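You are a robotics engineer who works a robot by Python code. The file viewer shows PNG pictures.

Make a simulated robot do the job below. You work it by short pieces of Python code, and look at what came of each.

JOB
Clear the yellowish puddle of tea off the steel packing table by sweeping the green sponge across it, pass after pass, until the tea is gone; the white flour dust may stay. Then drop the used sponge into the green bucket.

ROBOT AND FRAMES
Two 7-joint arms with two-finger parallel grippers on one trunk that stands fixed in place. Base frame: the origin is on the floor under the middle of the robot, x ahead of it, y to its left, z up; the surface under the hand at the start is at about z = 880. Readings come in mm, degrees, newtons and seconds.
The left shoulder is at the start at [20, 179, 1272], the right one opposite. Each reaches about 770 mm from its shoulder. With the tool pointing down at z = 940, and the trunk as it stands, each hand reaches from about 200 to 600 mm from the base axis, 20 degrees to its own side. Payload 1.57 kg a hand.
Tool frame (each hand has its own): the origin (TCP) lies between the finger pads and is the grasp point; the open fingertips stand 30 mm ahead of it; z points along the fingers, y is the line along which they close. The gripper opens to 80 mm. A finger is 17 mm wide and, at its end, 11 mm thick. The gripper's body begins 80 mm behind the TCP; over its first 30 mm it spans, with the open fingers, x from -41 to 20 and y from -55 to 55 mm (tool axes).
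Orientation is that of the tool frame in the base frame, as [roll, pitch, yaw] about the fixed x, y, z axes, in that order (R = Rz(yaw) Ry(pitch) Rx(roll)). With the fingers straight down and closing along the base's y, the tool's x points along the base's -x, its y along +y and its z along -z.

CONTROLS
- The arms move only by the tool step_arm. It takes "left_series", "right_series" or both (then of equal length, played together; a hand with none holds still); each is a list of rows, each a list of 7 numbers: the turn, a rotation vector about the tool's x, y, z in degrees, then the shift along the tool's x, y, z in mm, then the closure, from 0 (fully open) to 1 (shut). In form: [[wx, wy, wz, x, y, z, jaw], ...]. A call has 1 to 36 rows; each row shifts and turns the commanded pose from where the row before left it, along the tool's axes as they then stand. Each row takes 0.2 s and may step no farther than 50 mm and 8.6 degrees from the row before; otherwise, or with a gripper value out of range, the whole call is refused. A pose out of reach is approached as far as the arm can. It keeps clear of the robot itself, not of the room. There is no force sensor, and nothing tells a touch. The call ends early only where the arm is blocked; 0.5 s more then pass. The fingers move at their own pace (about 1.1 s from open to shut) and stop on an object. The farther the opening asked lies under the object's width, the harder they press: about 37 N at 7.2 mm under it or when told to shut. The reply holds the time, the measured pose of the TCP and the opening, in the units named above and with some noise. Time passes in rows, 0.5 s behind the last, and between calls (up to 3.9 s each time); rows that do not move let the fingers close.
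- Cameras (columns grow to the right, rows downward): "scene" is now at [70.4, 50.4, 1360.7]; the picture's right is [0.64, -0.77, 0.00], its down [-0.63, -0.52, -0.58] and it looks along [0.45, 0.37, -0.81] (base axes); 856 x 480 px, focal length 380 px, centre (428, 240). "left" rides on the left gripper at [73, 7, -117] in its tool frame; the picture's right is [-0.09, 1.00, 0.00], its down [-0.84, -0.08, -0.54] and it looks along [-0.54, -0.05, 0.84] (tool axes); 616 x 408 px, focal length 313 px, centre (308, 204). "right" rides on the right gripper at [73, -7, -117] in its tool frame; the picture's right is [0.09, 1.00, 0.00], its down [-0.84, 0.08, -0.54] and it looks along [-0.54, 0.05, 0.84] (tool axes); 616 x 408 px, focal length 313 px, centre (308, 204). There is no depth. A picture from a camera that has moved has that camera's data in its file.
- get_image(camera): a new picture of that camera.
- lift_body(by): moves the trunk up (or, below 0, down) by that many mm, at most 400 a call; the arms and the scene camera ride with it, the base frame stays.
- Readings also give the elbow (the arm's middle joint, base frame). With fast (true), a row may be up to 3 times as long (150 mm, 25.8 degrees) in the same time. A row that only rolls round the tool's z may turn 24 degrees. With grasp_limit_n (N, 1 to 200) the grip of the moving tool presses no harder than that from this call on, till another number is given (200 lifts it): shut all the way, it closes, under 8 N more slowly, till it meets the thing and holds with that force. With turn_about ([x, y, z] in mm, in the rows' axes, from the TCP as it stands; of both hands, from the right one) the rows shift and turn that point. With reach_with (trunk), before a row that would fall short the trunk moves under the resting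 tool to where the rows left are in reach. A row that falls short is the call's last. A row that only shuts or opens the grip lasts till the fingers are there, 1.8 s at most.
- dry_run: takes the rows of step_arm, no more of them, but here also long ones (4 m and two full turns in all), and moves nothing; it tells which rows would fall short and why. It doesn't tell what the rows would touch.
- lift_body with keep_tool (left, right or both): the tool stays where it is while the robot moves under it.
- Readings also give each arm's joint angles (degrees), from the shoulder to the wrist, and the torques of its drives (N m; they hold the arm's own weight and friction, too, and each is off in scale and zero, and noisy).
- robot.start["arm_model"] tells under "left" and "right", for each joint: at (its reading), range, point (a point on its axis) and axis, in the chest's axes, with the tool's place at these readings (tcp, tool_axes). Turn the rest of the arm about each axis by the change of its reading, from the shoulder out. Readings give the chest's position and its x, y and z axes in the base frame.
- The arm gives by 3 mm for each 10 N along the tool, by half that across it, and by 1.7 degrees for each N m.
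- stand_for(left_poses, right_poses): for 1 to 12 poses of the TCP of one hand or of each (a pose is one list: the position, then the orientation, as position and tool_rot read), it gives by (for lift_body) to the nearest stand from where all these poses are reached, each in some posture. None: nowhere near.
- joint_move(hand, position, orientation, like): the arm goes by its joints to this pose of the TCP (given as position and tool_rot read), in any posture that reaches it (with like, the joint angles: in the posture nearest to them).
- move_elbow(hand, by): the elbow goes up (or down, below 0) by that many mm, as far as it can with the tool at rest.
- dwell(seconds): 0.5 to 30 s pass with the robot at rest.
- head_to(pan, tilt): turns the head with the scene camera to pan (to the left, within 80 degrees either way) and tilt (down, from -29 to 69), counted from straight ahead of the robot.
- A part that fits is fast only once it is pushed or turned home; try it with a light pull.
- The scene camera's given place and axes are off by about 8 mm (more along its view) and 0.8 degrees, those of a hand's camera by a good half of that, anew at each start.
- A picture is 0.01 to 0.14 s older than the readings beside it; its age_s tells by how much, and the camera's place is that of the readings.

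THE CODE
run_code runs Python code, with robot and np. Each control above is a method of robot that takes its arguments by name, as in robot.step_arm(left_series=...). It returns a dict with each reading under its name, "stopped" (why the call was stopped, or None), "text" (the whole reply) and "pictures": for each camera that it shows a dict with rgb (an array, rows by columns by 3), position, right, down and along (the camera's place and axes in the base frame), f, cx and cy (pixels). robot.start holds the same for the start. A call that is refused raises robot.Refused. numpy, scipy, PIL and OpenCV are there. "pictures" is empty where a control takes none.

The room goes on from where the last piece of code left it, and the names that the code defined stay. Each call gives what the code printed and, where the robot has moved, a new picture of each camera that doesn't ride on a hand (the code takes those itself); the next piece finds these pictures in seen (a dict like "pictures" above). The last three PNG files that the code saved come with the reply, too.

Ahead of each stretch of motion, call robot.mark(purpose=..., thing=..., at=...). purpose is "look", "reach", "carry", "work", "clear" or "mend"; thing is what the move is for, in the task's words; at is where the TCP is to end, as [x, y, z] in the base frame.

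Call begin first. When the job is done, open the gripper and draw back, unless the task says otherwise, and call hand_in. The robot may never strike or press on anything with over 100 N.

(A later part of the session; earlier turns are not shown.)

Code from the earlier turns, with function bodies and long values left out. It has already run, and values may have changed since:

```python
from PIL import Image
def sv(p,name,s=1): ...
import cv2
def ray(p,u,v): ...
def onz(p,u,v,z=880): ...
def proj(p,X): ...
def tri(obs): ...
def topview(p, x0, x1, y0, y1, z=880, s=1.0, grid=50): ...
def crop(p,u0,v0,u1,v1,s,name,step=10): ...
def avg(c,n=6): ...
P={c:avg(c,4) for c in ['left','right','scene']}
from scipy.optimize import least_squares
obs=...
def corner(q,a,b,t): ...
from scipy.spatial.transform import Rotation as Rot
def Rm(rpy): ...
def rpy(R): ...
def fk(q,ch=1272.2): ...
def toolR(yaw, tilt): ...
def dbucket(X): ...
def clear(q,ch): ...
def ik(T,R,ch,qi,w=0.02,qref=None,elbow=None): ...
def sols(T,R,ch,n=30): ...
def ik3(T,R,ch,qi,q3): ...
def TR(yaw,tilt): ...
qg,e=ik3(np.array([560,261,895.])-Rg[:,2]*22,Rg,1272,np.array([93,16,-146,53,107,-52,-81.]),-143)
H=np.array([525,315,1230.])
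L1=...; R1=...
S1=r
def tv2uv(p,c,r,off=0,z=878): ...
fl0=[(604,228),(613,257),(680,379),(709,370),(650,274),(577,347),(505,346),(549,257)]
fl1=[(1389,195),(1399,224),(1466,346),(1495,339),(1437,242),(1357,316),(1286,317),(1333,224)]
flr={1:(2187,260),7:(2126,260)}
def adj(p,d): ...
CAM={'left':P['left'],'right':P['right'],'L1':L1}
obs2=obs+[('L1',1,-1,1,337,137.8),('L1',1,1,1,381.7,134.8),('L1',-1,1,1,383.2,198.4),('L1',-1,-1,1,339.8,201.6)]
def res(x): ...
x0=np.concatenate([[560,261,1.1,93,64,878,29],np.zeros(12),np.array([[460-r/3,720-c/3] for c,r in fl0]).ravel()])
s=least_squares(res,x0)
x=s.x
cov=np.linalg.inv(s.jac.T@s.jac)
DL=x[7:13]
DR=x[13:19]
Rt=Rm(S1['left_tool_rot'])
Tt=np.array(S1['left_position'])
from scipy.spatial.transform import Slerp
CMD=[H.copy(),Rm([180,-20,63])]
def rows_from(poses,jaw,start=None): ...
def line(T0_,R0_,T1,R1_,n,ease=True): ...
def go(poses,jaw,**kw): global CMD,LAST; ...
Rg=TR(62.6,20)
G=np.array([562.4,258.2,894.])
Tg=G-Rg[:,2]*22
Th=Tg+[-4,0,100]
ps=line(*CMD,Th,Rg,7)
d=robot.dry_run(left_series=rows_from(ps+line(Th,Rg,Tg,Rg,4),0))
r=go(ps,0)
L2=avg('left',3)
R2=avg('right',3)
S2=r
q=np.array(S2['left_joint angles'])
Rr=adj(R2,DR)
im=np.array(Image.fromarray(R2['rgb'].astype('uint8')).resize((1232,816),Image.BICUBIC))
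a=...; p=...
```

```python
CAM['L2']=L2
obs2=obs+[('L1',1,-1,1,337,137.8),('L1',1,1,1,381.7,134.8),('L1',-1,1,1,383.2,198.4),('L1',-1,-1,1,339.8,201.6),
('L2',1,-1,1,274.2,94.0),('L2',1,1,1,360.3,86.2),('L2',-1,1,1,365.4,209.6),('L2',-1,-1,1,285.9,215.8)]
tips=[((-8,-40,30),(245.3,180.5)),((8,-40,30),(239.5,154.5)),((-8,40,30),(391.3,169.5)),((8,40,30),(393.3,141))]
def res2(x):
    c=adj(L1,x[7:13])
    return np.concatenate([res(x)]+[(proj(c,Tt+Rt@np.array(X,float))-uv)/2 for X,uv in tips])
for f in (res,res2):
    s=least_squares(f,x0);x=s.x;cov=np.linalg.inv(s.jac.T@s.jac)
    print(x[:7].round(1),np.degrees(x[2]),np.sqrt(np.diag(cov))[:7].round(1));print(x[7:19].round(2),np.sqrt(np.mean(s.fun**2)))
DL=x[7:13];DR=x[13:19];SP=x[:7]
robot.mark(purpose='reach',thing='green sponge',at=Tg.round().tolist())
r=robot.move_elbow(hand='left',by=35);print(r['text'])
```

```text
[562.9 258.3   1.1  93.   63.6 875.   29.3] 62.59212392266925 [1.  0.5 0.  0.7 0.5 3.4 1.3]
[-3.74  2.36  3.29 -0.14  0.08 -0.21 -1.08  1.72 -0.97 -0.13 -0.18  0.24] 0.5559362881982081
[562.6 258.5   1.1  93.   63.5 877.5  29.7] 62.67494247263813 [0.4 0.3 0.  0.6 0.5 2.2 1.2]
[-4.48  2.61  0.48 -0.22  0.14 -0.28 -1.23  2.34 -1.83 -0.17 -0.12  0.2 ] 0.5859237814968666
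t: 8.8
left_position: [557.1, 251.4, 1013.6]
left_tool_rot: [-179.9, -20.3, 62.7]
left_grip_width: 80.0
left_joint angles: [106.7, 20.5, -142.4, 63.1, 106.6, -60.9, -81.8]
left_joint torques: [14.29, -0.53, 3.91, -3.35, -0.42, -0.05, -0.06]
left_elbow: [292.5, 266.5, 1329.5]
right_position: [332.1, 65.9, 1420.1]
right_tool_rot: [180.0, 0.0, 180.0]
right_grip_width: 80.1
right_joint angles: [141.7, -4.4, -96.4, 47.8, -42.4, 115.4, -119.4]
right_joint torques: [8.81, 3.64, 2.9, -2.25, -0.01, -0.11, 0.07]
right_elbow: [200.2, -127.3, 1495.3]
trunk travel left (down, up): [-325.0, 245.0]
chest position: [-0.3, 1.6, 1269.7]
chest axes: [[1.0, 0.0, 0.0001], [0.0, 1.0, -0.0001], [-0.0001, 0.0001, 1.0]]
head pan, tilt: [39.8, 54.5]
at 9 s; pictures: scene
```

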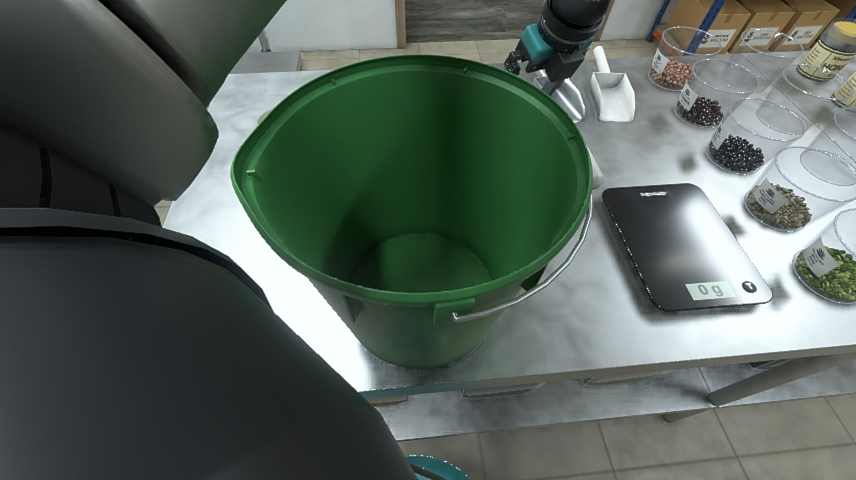

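```python
Rg=TR(62.6,19.8)
Tg=np.array([557.3,252.3,917.7])
robot.mark(purpose='reach',thing='green sponge',at=[559,252,917])
r=go(line(*CMD,Tg,Rg,4),0)
L3=avg('left',2);R3=avg('right',2);S3=r;sv(L3,'left.png',2);sv(R3,'right.png',2)
```

```text
None
t: 10.1
left_position: [556.0, 252.9, 917.0]
left_tool_rot: [-179.9, -19.9, 62.5]
left_grip_width: 80.0
left_joint angles: [88.1, 21.8, -127.5, 52.9, 91.0, -60.5, -80.7]
left_joint torques: [14.43, 0.05, 3.65, -2.58, -0.4, 0.13, -0.07]
left_elbow: [297.5, 268.4, 1243.8]
right_position: [332.0, 65.6, 1420.2]
right_tool_rot: [180.0, 0.0, 180.0]
right_grip_width: 80.1
right_joint angles: [141.8, -4.7, -96.4, 47.2, -42.4, 115.7, -119.7]
right_joint torques: [8.57, 4.62, 2.9, -2.15, 0.04, -0.07, 0.1]
right_elbow: [197.2, -125.5, 1494.7]
left joints allow a turn about the tool's z of: [90.0, -250.0]
trunk travel left (down, up): [-325.0, 245.0]
chest position: [-0.9, 0.4, 1269.5]
chest axes: [[1.0, 0.0, 0.0002], [0.0, 1.0, 0.0001], [-0.0002, -0.0001, 1.0]]
head pan, tilt: [39.8, 54.5]
cmd [557.3 252.3 917.7] [180.  -19.8  62.6] clear [131, 56, 130, 126, 199]
at 10 s; pictures: scene, left.png, right.png
```

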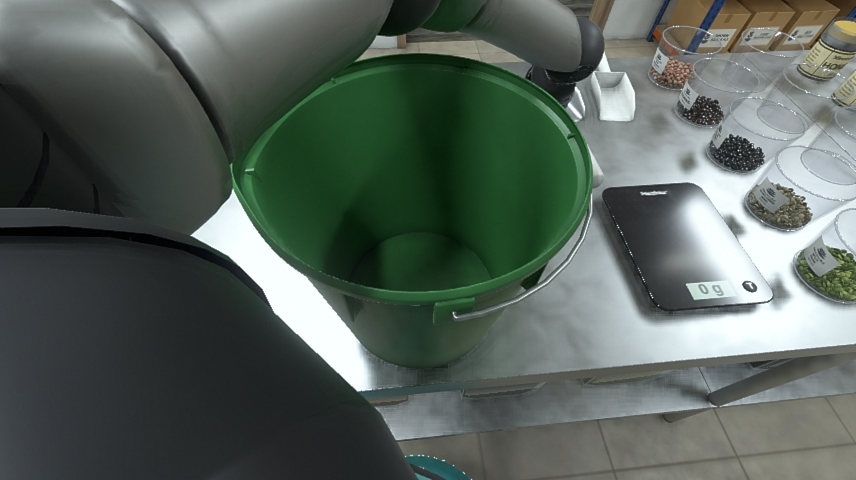

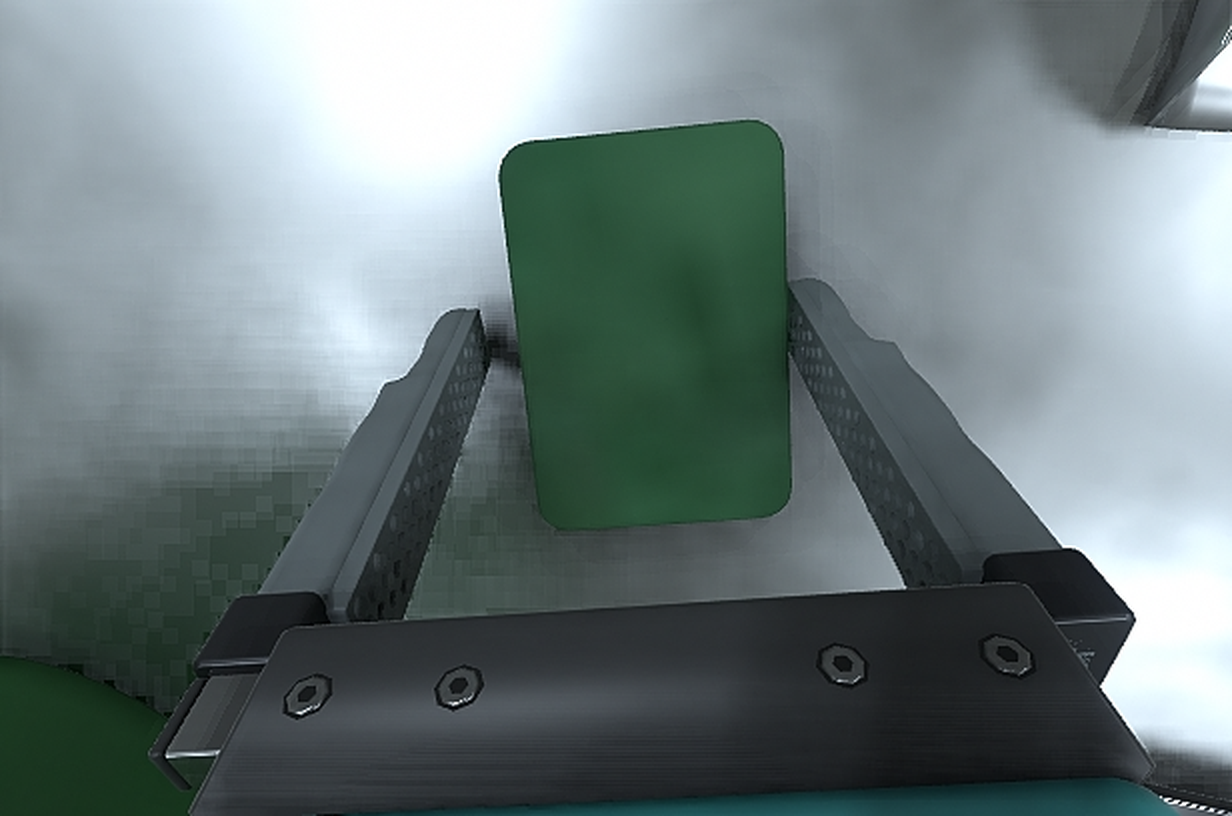

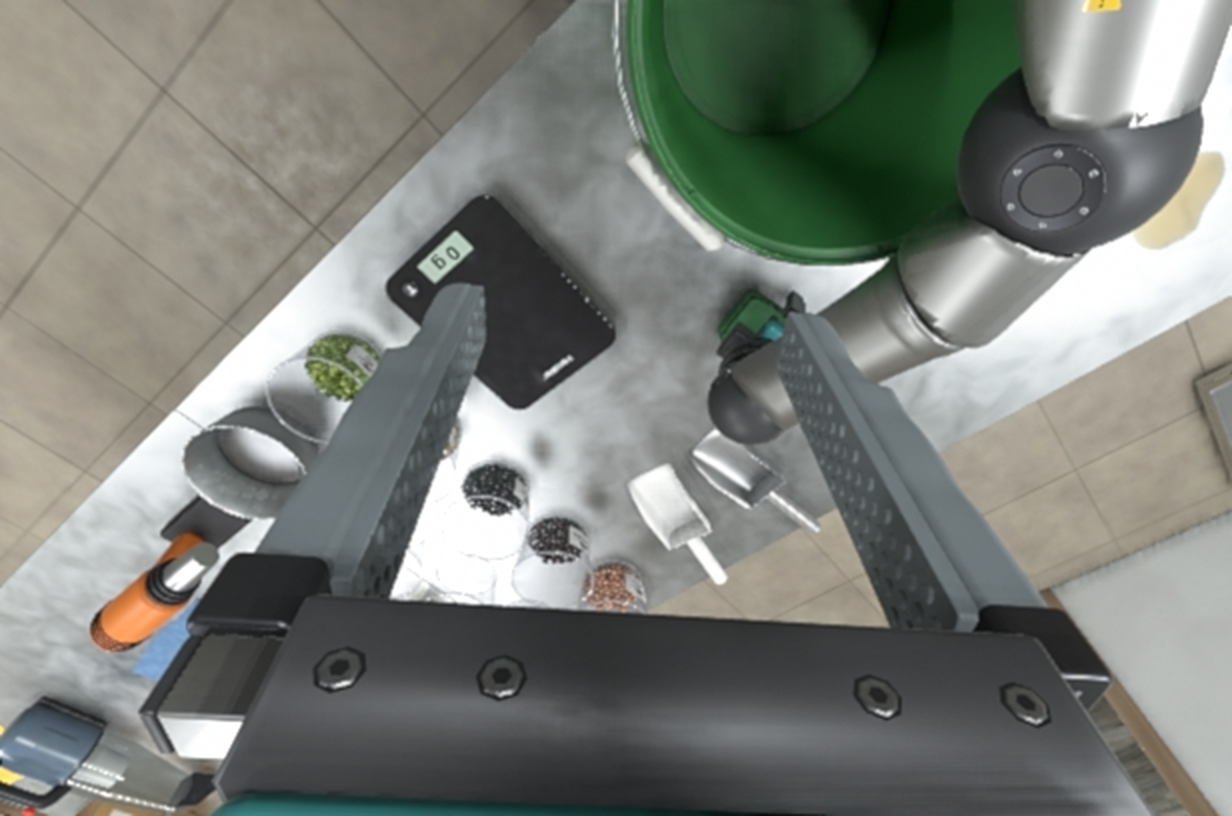

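```python
JAW=0.42
r=robot.step_arm(left_series=[[0,0,0,0,0,0,JAW]]);print(r['text']);S4=r
print(clear(np.array(r['left_joint angles']),r['chest position'][2]))
L4=avg('left',2);sv(L4,'left.png',2)
```

```text
t: 11.0
left_position: [556.2, 253.1, 916.5]
left_tool_rot: [-179.9, -19.8, 62.7]
left_grip_width: 47.6
left_joint angles: [88.0, 21.8, -127.6, 52.8, 90.9, -60.4, -80.6]
left_joint torques: [14.93, 0.54, 3.81, -1.67, -0.33, -0.03, -0.01]
left_elbow: [300.3, 265.2, 1243.6]
right_position: [332.3, 65.7, 1420.0]
right_tool_rot: [180.0, 0.0, 180.0]
right_grip_width: 80.1
right_joint angles: [141.8, -4.6, -96.4, 47.3, -42.4, 115.7, -119.6]
right_joint torques: [8.8, 3.97, 2.78, -2.61, 0.05, 0.01, 0.02]
right_elbow: [202.9, -131.1, 1493.8]
left joints allow a turn about the tool's z of: [90.0, -250.0]
trunk travel left (down, up): [-325.0, 245.0]
chest position: [-0.8, 0.6, 1269.5]
chest axes: [[1.0, 0.0, 0.0], [0.0, 1.0, 0.0], [0.0, 0.0, 1.0]]
head pan, tilt: [39.8, 54.5]
[131, 55, 130, 126, 199]
at 11 s; pictures: scene, left.png
```

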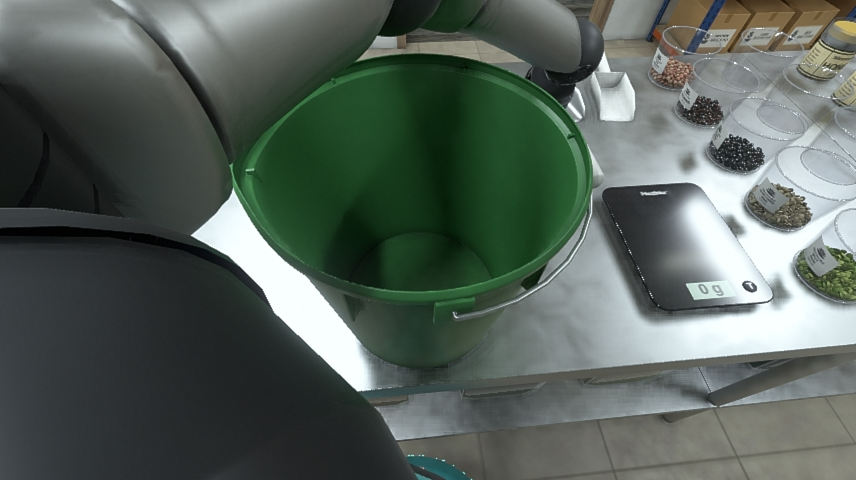

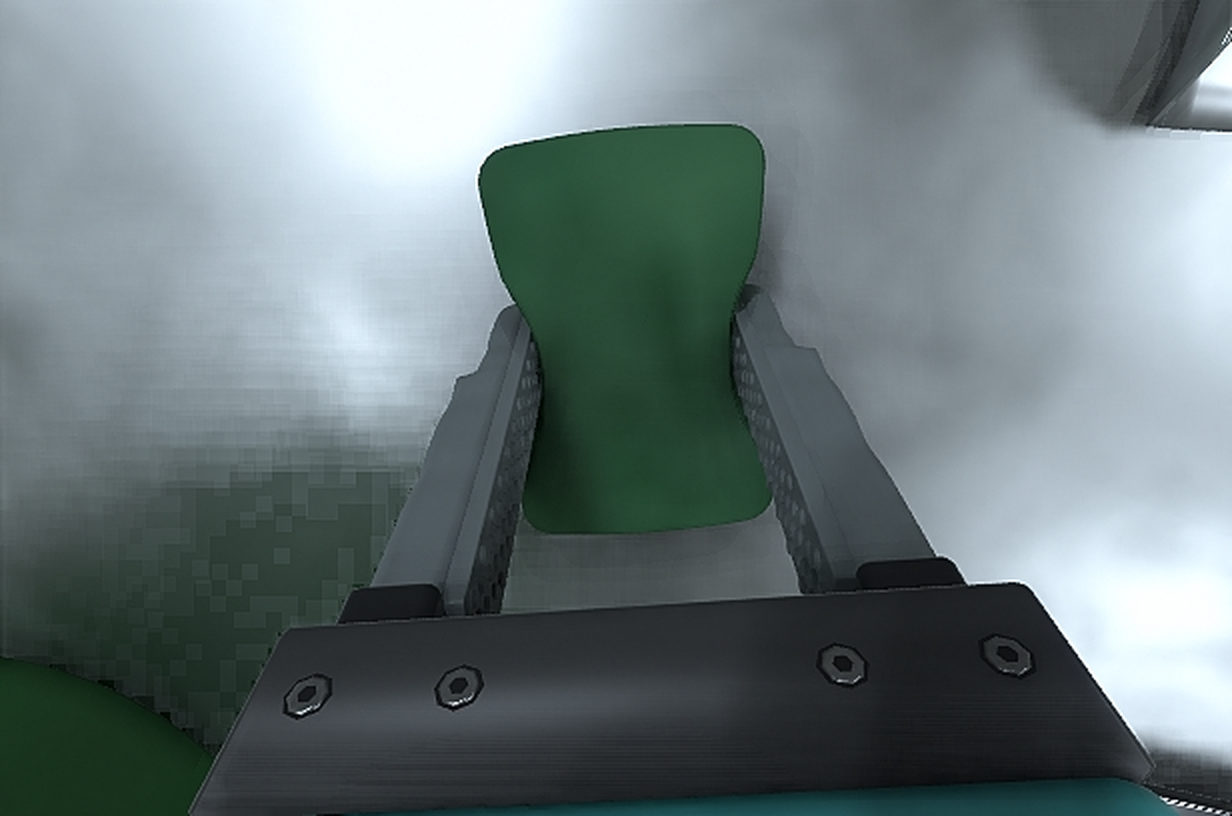

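```python
def tea_mask(im):
    im=im.astype(float);return ((im[...,0]+im[...,1])/2-im[...,2])>14
Ra=adj(R1,DR);La=adj(L1,DL)
tv=topview(Ra,250,520,480,780,z=878,s=3,grid=0);m=tea_mask(tv)&(tv[...,0]>120)
n,lab,st,cen=cv2.connectedComponentsWithStats(m.astype('uint8'));k=1+st[1:,4].argmax()
rr,cc=np.nonzero(lab==k);PX=np.stack([520-rr/3,780-cc/3],1);print(PX.mean(0),PX.min(0),PX.max(0),len(PX)/9)
YAW=50;eu=np.array([np.cos(np.radians(YAW)),np.sin(np.radians(YAW))]);ev=np.array([-eu[1],eu[0]])
PC=PX.mean(0);U=(PX-PC)@eu;V=(PX-PC)@ev;print('u',U.min(),U.max(),'v',V.min(),V.max())
Image.fromarray(np.hstack([topview(p,250,520,480,780,z=878,s=3) for p in (Ra,La)])).save('a.png')
Rw=TR(YAW,19.8)
def W(u,v,z): return np.array([*(PC+eu*(u-7)+ev*v),z])
for u in (-25,25):
  for v in (-90,0,90):
    for q3 in (-80,-100,-120):
        qq,e=ik3(W(u,v,913),Rw,1270,qg,q3);print(u,v,W(u,v,913).round(),q3,round(e,1),qq.round(),clear(qq,1270))
for T in [(556,253,1000),(545,330,1000),(520,420,990),(490,500,965),(470,560,940)]:
    print(T,[clear(ik3(np.array(T,float),TR(57,19.8),1270,qg,q3)[0],1270)[:2] for q3 in (-90,-105,-120)])
```

```text
[376.01198581 638.19835283] [331.33333333 578.        ] [432.         689.33333333] 8454.444444444445
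u -67.73058305889131 60.90431971425035 v -40.79552199791859 52.65125648373567
-25 -90 [424. 556. 913.] -80 0.0 [  60.   69.  -80.   63.   73.  -55. -129.] [134, 141, 182, 145, 286]
-25 -90 [424. 556. 913.] -100 0.0 [  72.   69. -100.   63.   80.  -50. -128.] [141, 144, 182, 152, 286]
-25 -90 [424. 556. 913.] -120 0.0 [  85.   68. -120.   63.   87.  -45. -127.] [146, 146, 182, 158, 286]
-25 0 [355. 614. 913.] -80 0.0 [  53.   80.  -80.   65.   82.  -48. -139.] [154, 186, 219, 189, 313]
-25 0 [355. 614. 913.] -100 0.0 [  69.   80. -100.   65.   86.  -45. -138.] [156, 187, 219, 191, 313]
-25 0 [355. 614. 913.] -120 0.0 [  84.   79. -120.   65.   90.  -42. -138.] [158, 188, 219, 194, 313]
-25 90 [286. 672. 913.] -80 0.0 [  45.   86.  -80.   59.   98.  -41. -157.] [161, 228, 272, 216, 356]
-25 90 [286. 672. 913.] -100 0.0 [  63.   86. -100.   59.  101.  -39. -157.] [162, 228, 272, 216, 356]
-25 90 [286. 672. 913.] -120 0.0 [  81.   86. -120.   59.  103.  -38. -157.] [162, 228, 272, 216, 356]
25 -90 [457. 594. 913.] -80 0.0 [  64.   55.  -80.   31.   83.  -54. -151.] [98, 110, 230, 87, 334]
25 -90 [457. 594. 913.] -100 0.0 [  71.   55. -100.   31.   97.  -50. -151.] [108, 118, 230, 94, 334]
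25 -90 [457. 594. 913.] -120 0.0 [  77.   54. -120.   31.  113.  -46. -153.] [116, 122, 230, 99, 334]
25 0 [388. 652. 913.] -80 0.0 [  59.   66.  -80.   35.   91.  -51. -160.] [125, 156, 262, 129, 359]
25 0 [388. 652. 913.] -100 0.0 [  68.   66. -100.   35.  104.  -47. -161.] [131, 160, 262, 133, 359]
25 0 [388. 652. 913.] -120 0.0 [  76.   65. -120.   35.  117.  -43. -163.] [135, 162, 262, 136, 359]
25 90 [319. 710. 913.] -80 9.9 [  52.   74.  -80.   34.  103.  -47. -171.] [142, 190, 299, 162, 388]
25 90 [319. 710. 913.] -100 11.3 [  63.   74. -100.   36.  112.  -44. -171.] [146, 195, 298, 167, 387]
25 90 [319. 710. 913.] -120 13.7 [  75.   74. -120.   38.  121.  -40. -171.] [150, 199, 295, 171, 384]
(556, 253, 1000) [[100, 82], [133, 97], [145, 109]]
(545, 330, 1000) [[107, 88], [133, 102], [146, 112]]
(520, 420, 990) [[118, 102], [134, 112], [146, 119]]
(490, 500, 965) [[123, 119], [134, 126], [143, 131]]
(470, 560, 940) [[117, 126], [126, 132], [134, 137]]
at 11 s; pictures: a.png
```

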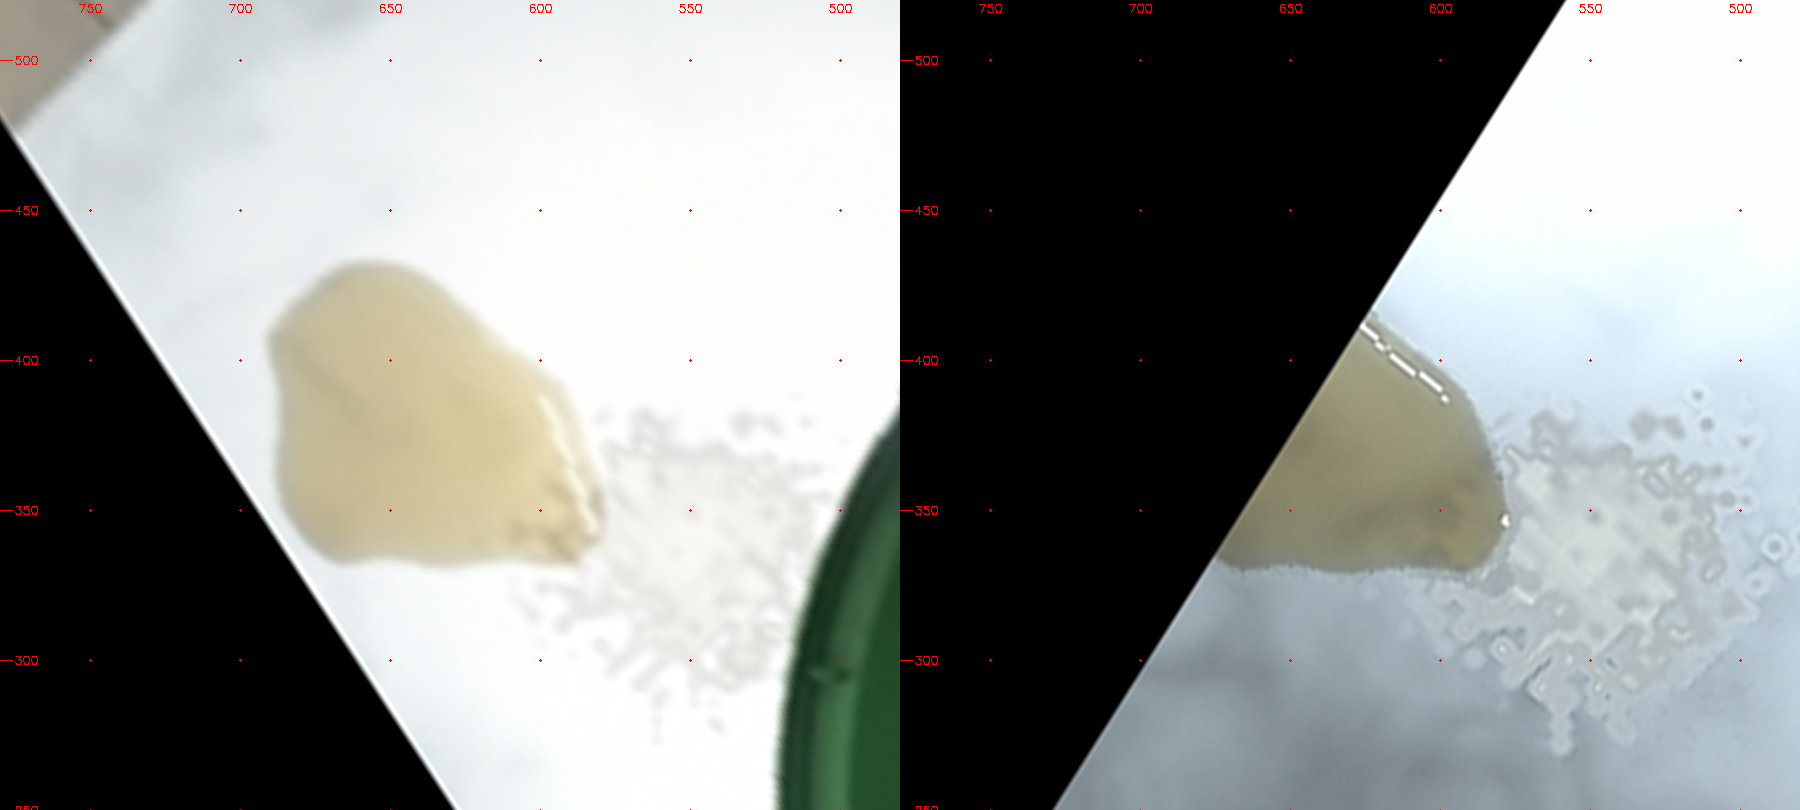

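```python
from scipy.interpolate import CubicSpline, PchipInterpolator
SH=np.array([20,179.])
def A(rad,az,z,dy=3):
    a_=np.radians(az);y_=np.radians(az+dy)
    return np.array([*(SH+rad*np.array([np.cos(a_),np.sin(a_)])-7*np.array([np.cos(y_),np.sin(y_)])),z]),TR(az+dy,19.8)
d=PX-SH;rad=np.hypot(*d.T);az=np.degrees(np.arctan2(d[:,1],d[:,0]));print(rad.min(),rad.max(),az.min(),az.max())
def path(way,n):
    # way: list of (x,y,z,yaw,tilt); smooth curve, eased timing
    way=np.array(way,float);s=np.r_[0,np.cumsum(np.linalg.norm(np.diff(way[:,:3],axis=0),axis=1))];s/=s[-1]
    f=PchipInterpolator(s,way);k=np.arange(1,n+1)/n;k=0.5*k+0.5*(1-np.cos(np.pi*k))/2
    return [(v[:3],TR(v[3],v[4])) for v in f(k)]
Ts,Rs=A(605,43,945)
ps=path([(*CMD[0],62.6,19.8),(556,256,965,62.6,19.8),(548,320,1000,60,19.8),(522,430,1000,54,19.8),(485,535,980,48.5,19.8),(*Ts,46,19.8)],15)
JAW=0.52
rows=[[0,0,0,0,0,0,JAW]]+rows_from(ps,JAW)
print(max(np.linalg.norm(x[3:6]) for x in rows))
test=rows_from(ps+[A(605,a_,914) for a_ in np.linspace(43,62,8)]+[A(553,a_,914) for a_ in np.linspace(62,43,8)],JAW)
d=robot.dry_run(left_series=test);print(d['text'])
if 'every row is in reach' in d['text']:
    robot.mark(purpose='carry',thing='green sponge',at=Ts.round().tolist())
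    robot.step_arm(left_series=rows[:1])
    r=go(ps,JAW)
    L5=avg('left',2);R5=avg('right',2);S5=r;sv(L5,'left.png',2);sv(R5,'right.png',2)
```

```text
513.0311881357702 642.0081342509956 48.131747515121354 57.33698378033363
36.168798172998024
every row is in reach
None
t: 15.0
left_position: [458.1, 586.1, 944.8]
left_tool_rot: [179.9, -19.7, 46.0]
left_grip_width: 39.4
left_joint angles: [84.1, 60.2, -116.6, 42.8, 101.8, -49.3, -149.5]
left_joint torques: [10.43, 1.07, 3.99, -1.96, -0.26, 0.49, -0.01]
left_elbow: [182.4, 418.3, 1241.2]
right_position: [332.4, 65.9, 1420.0]
right_tool_rot: [180.0, 0.0, 180.0]
right_grip_width: 80.1
right_joint angles: [141.8, -4.7, -96.3, 47.2, -42.4, 115.7, -119.7]
right_joint torques: [8.97, 4.15, 2.79, -2.79, 0.08, 0.03, -0.01]
right_elbow: [197.3, -127.0, 1497.0]
left joints allow a turn about the tool's z of: [20.0, -320.0]
trunk travel left (down, up): [-325.0, 245.0]
chest position: [-0.6, 0.7, 1269.2]
chest axes: [[1.0, 0.0, -0.0001], [0.0, 1.0, -0.0001], [0.0001, 0.0001, 1.0]]
head pan, tilt: [39.8, 54.5]
cmd [457.6 586.6 945. ] [180.  -19.8  46. ] clear [136, 151, 224, 134, 323]
at 15 s; pictures: scene, left.png, right.png
```

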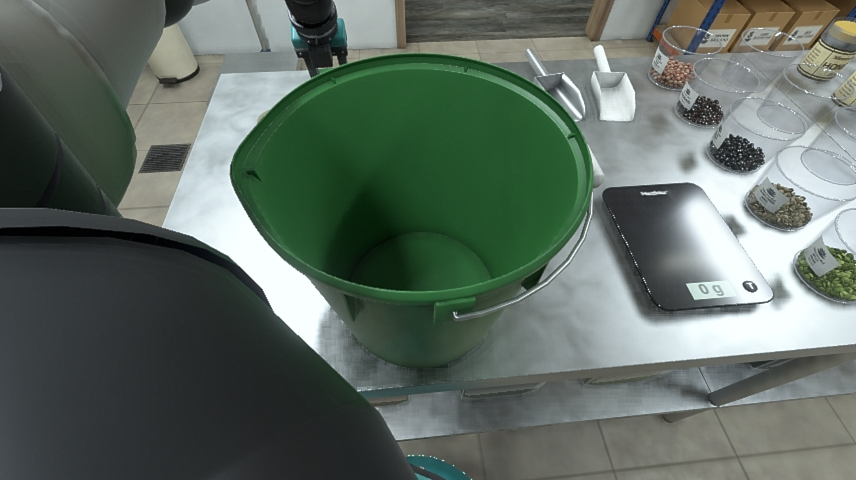

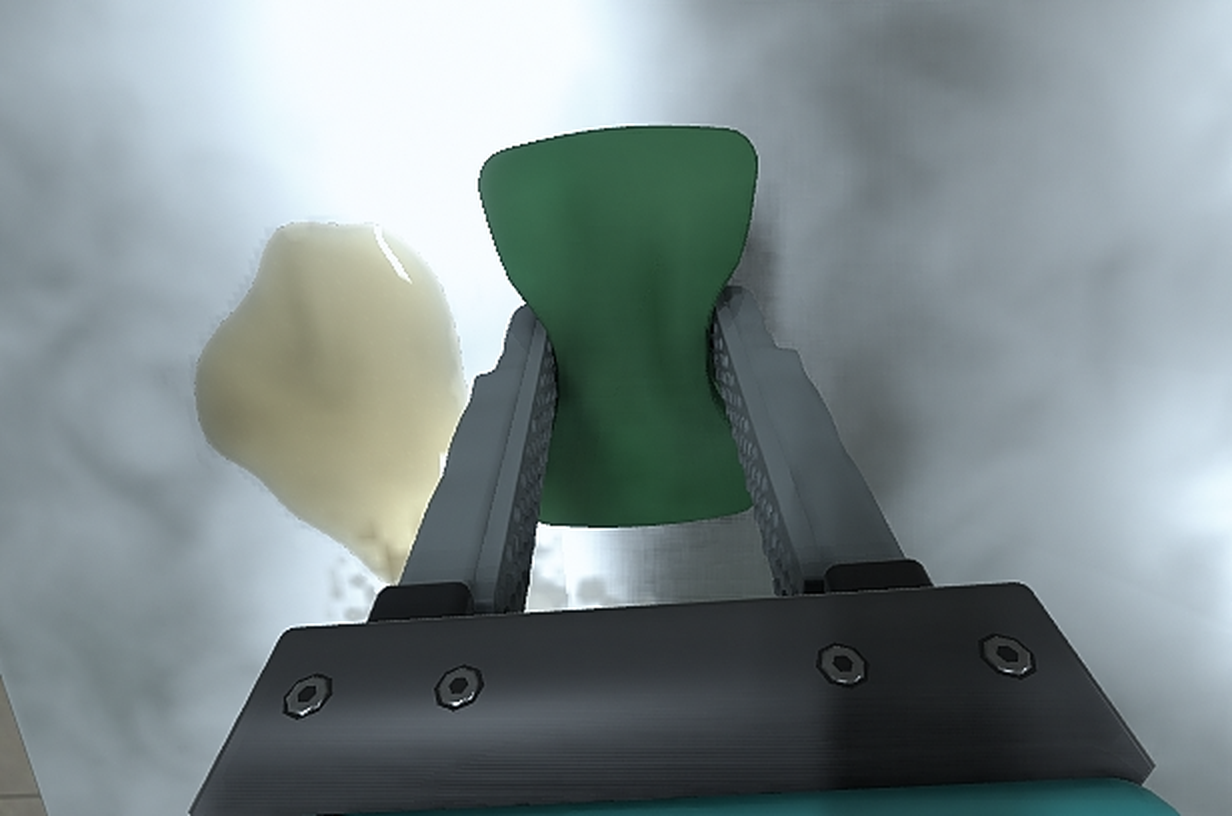

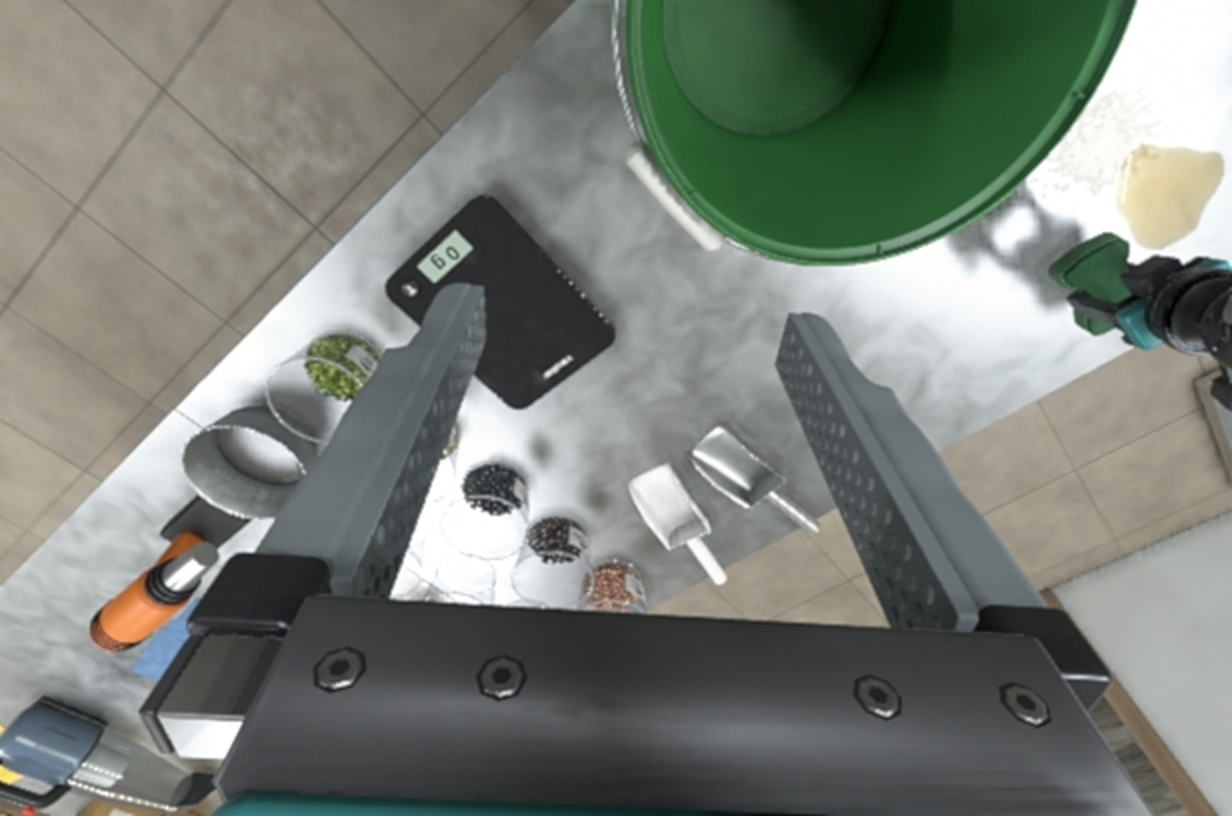

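```python
L5a=adj(L5,DL)
cont,_=cv2.findContours((lab==k).astype('uint8'),cv2.RETR_EXTERNAL,cv2.CHAIN_APPROX_NONE);CONT=cont[0]
ims=[]
for z in (873,881):
    t=topview(L5a,250,520,480,780,z=z,s=3);cv2.drawContours(t,[CONT],-1,(0,0,255),1);ims.append(t)
Image.fromarray(np.hstack(ims)).save('a.png')
crop(L3,235,50,410,275,5,'b.png')
crop(R5,510,100,616,190,9,'c.png')
```

```text
at 15 s; pictures: a.png, b.png, c.png
```

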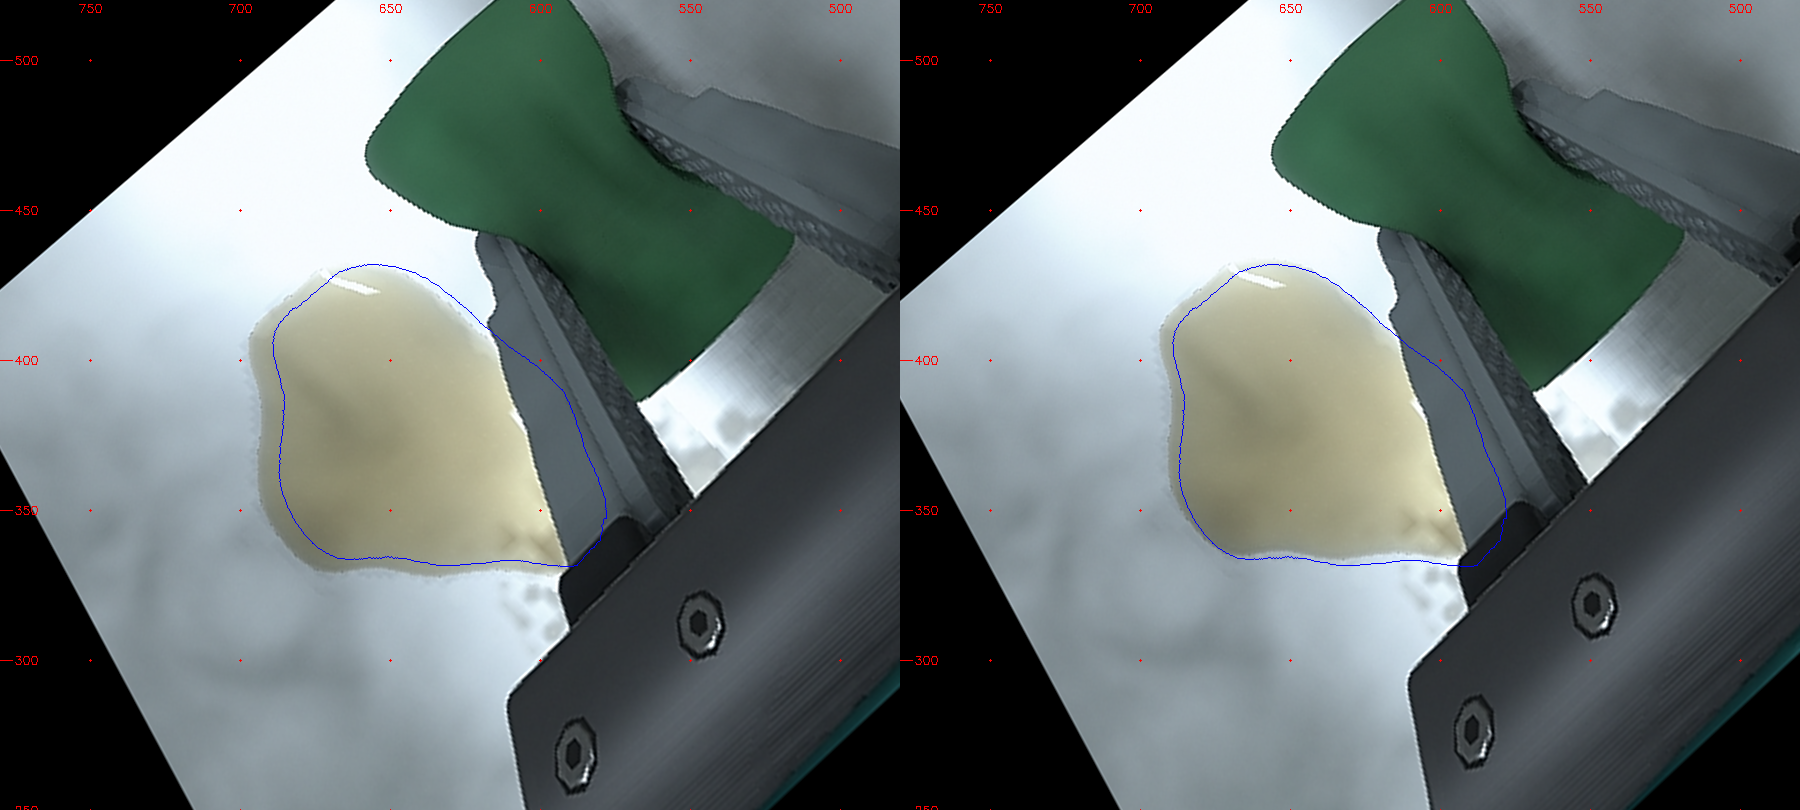

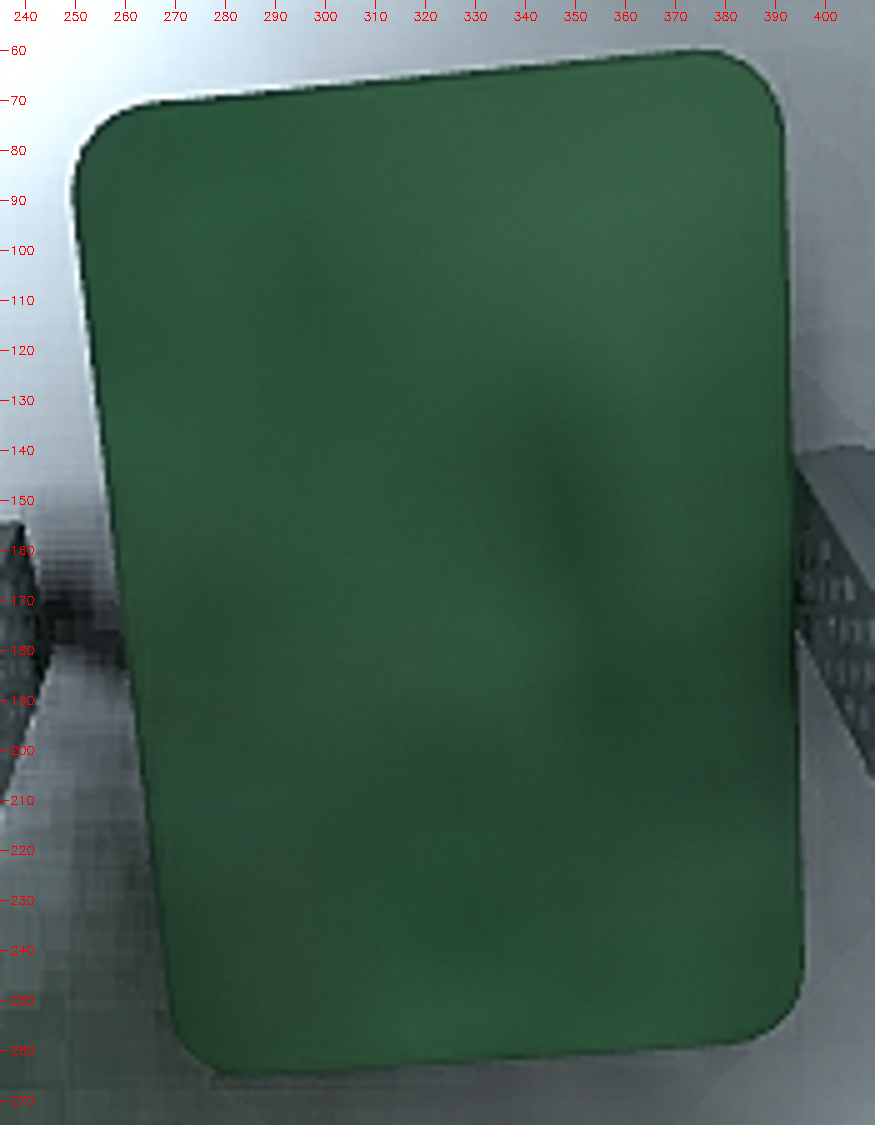

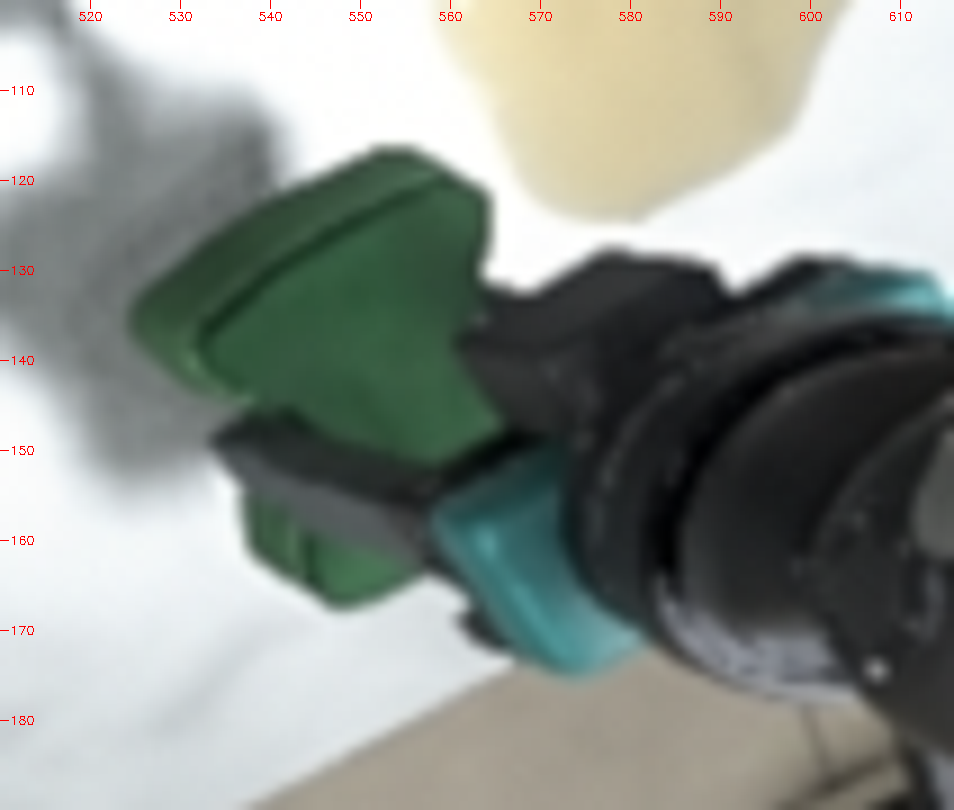

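```python
ZW=914.0
def arc(r0,a0,r1,a1,n,z=None,z1=None):
    z=ZW if z is None else z; z1=z if z1 is None else z1
    k=np.arange(1,n+1)/n;k=0.6*k+0.4*(1-np.cos(np.pi*k))/2
    return [A(r0+(r1-r0)*s,a0+(a1-a0)*s,z+(z1-z)*s) for s in k]
ps=[A(605,43.2,928),A(605,43.4,917),A(605,43.7,ZW)]+arc(605,43.7,605,61.5,13)
robot.mark(purpose='work',thing='puddle of tea',at=ps[-1][0].round().tolist())
r=go(ps,JAW)
def look(tag=''):
    global Lc,Rc
    Lc=avg('left',3);Rc=avg('right',3);sv(Lc,'left.png',2)
    ims=[]
    for p in (adj(Rc,DR),adj(Lc,DL)):
        t=topview(p,220,520,480,790,z=879,s=3);c=CONT+np.array([30,0]);
        for pt in c[::12,0]: cv2.circle(t,(int(pt[0]),int(pt[1])),1,(0,0,255),-1)
        ims.append(t)
    Image.fromarray(np.hstack(ims)).save('a.png')
look()
```

```text
None
t: 18.6
left_position: [305.0, 705.2, 915.6]
left_tool_rot: [179.7, -19.9, 64.7]
left_grip_width: 39.4
left_joint angles: [68.7, 73.3, -110.8, 35.2, 113.4, -44.0, -155.1]
left_joint torques: [4.13, 5.04, 2.06, -2.92, -0.43, -0.09, -0.08]
left_elbow: [119.0, 452.9, 1221.9]
right_position: [332.2, 66.1, 1420.1]
right_tool_rot: [180.0, 0.0, 180.0]
right_grip_width: 80.1
right_joint angles: [141.7, -4.2, -96.3, 48.4, -42.4, 115.1, -119.2]
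right_joint torques: [8.94, 3.67, 2.77, -2.73, 0.01, 0.0, 0.04]
right_elbow: [201.9, -130.9, 1495.6]
left joints allow a turn about the tool's z of: [10.0, -330.0]
trunk travel left (down, up): [-325.0, 245.0]
chest position: [0.8, 0.4, 1271.4]
chest axes: [[1.0, 0.0, 0.0], [0.0, 1.0, 0.0005], [0.0, -0.0005, 1.0]]
head pan, tilt: [39.8, 54.5]
cmd [305.7 704.4 914. ] [180.  -19.8  64.5] clear [147, 193, 297, 165, 396]
at 19 s; pictures: scene, left.png, a.png
```

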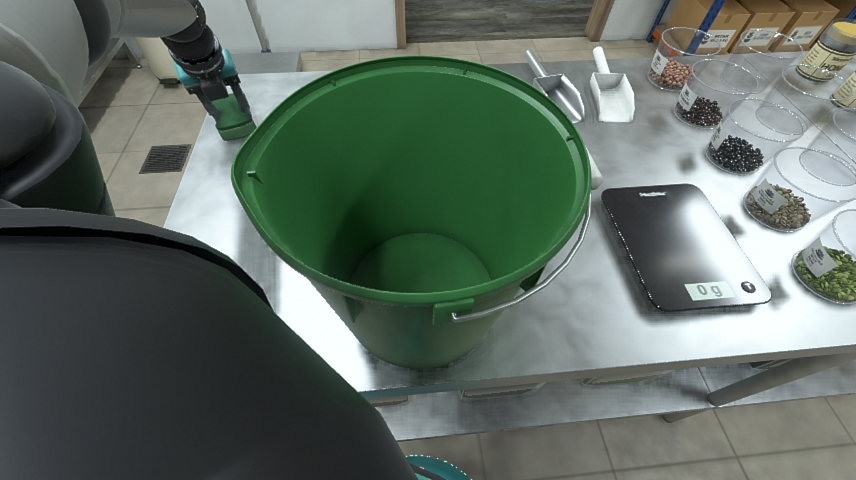

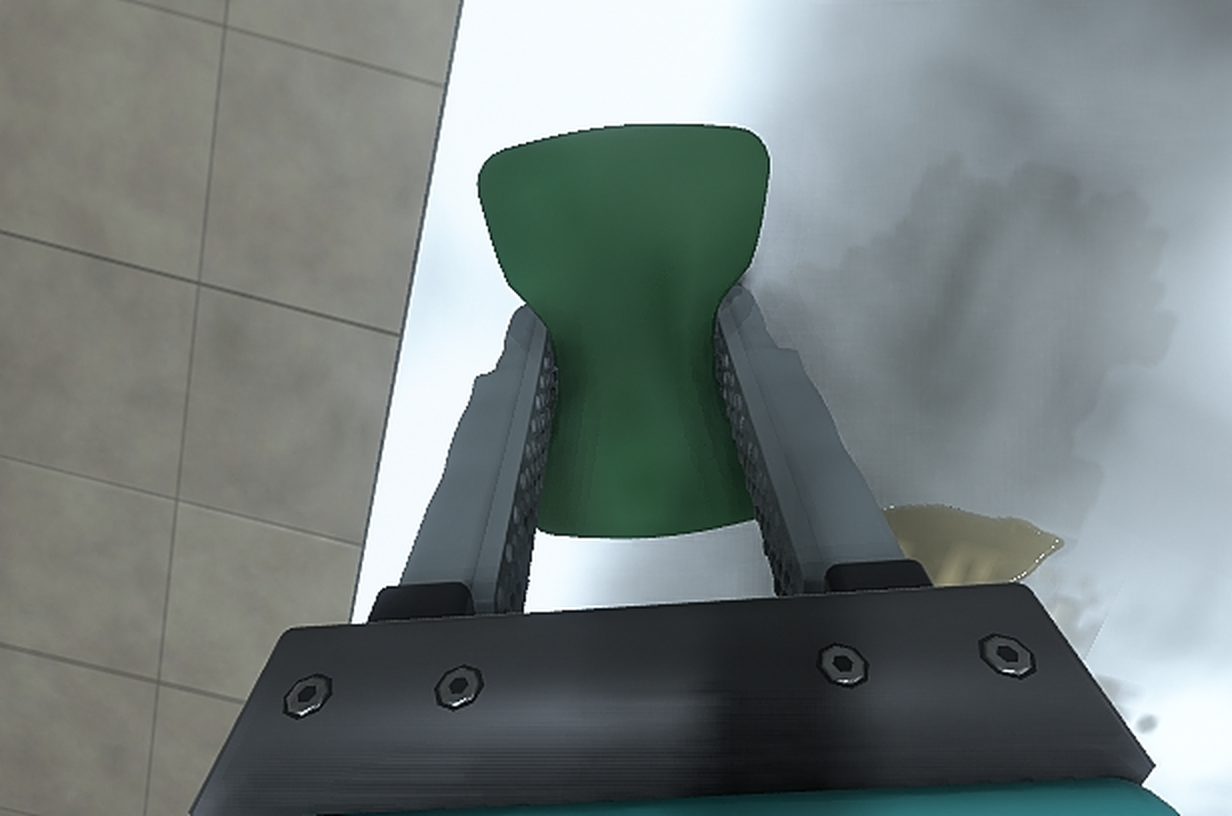

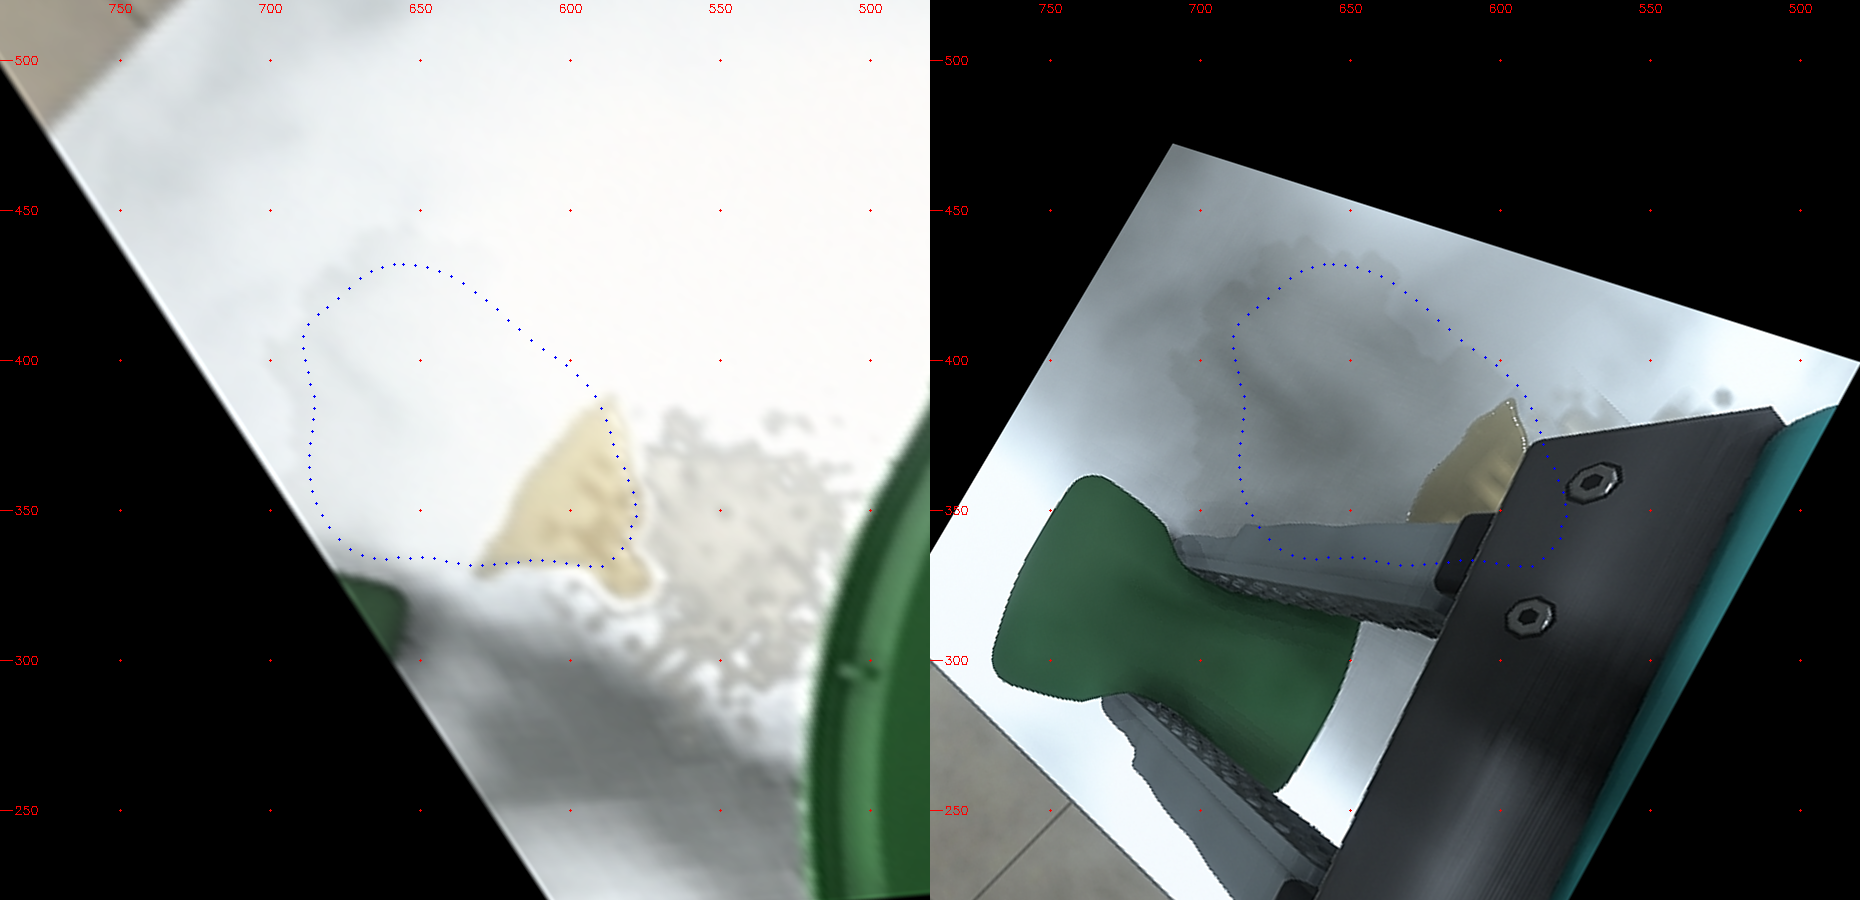

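```python
ps=[A(597,61.7,917),A(578,61.9,918),A(556,61.9,918),A(539,61.5,916),A(533,60.5,ZW)]+arc(533,60.5,533,42.5,13)
robot.mark(purpose='work',thing='puddle of tea',at=ps[-1][0].round().tolist())
r=go(ps,JAW)
look()
```

```text
None
t: 22.5
left_position: [406.7, 533.6, 914.7]
left_tool_rot: [-179.8, -19.8, 45.4]
left_grip_width: 39.5
left_joint angles: [80.4, 73.4, -111.7, 73.8, 77.2, -47.1, -123.7]
left_joint torques: [7.52, 0.77, 4.98, -0.11, -0.04, 0.44, 0.01]
left_elbow: [123.9, 452.4, 1245.5]
right_position: [331.9, 66.5, 1420.2]
right_tool_rot: [180.0, 0.1, 180.0]
right_grip_width: 80.1
right_joint angles: [141.6, -3.8, -96.3, 49.3, -42.4, 114.6, -118.9]
right_joint torques: [8.73, 3.51, 3.0, -2.73, -0.01, -0.03, -0.02]
right_elbow: [203.4, -133.6, 1498.4]
left joints allow a turn about the tool's z of: [50.0, -290.0]
trunk travel left (down, up): [-325.0, 245.0]
chest position: [-0.3, -0.5, 1272.7]
chest axes: [[1.0, 0.0, 0.0002], [0.0, 1.0, 0.0002], [-0.0002, -0.0002, 1.0]]
head pan, tilt: [39.8, 54.5]
cmd [408.1 534.1 914. ] [180.  -19.8  45.5] clear [153, 138, 157, 175, 257]
at 23 s; pictures: scene, left.png, a.png
```

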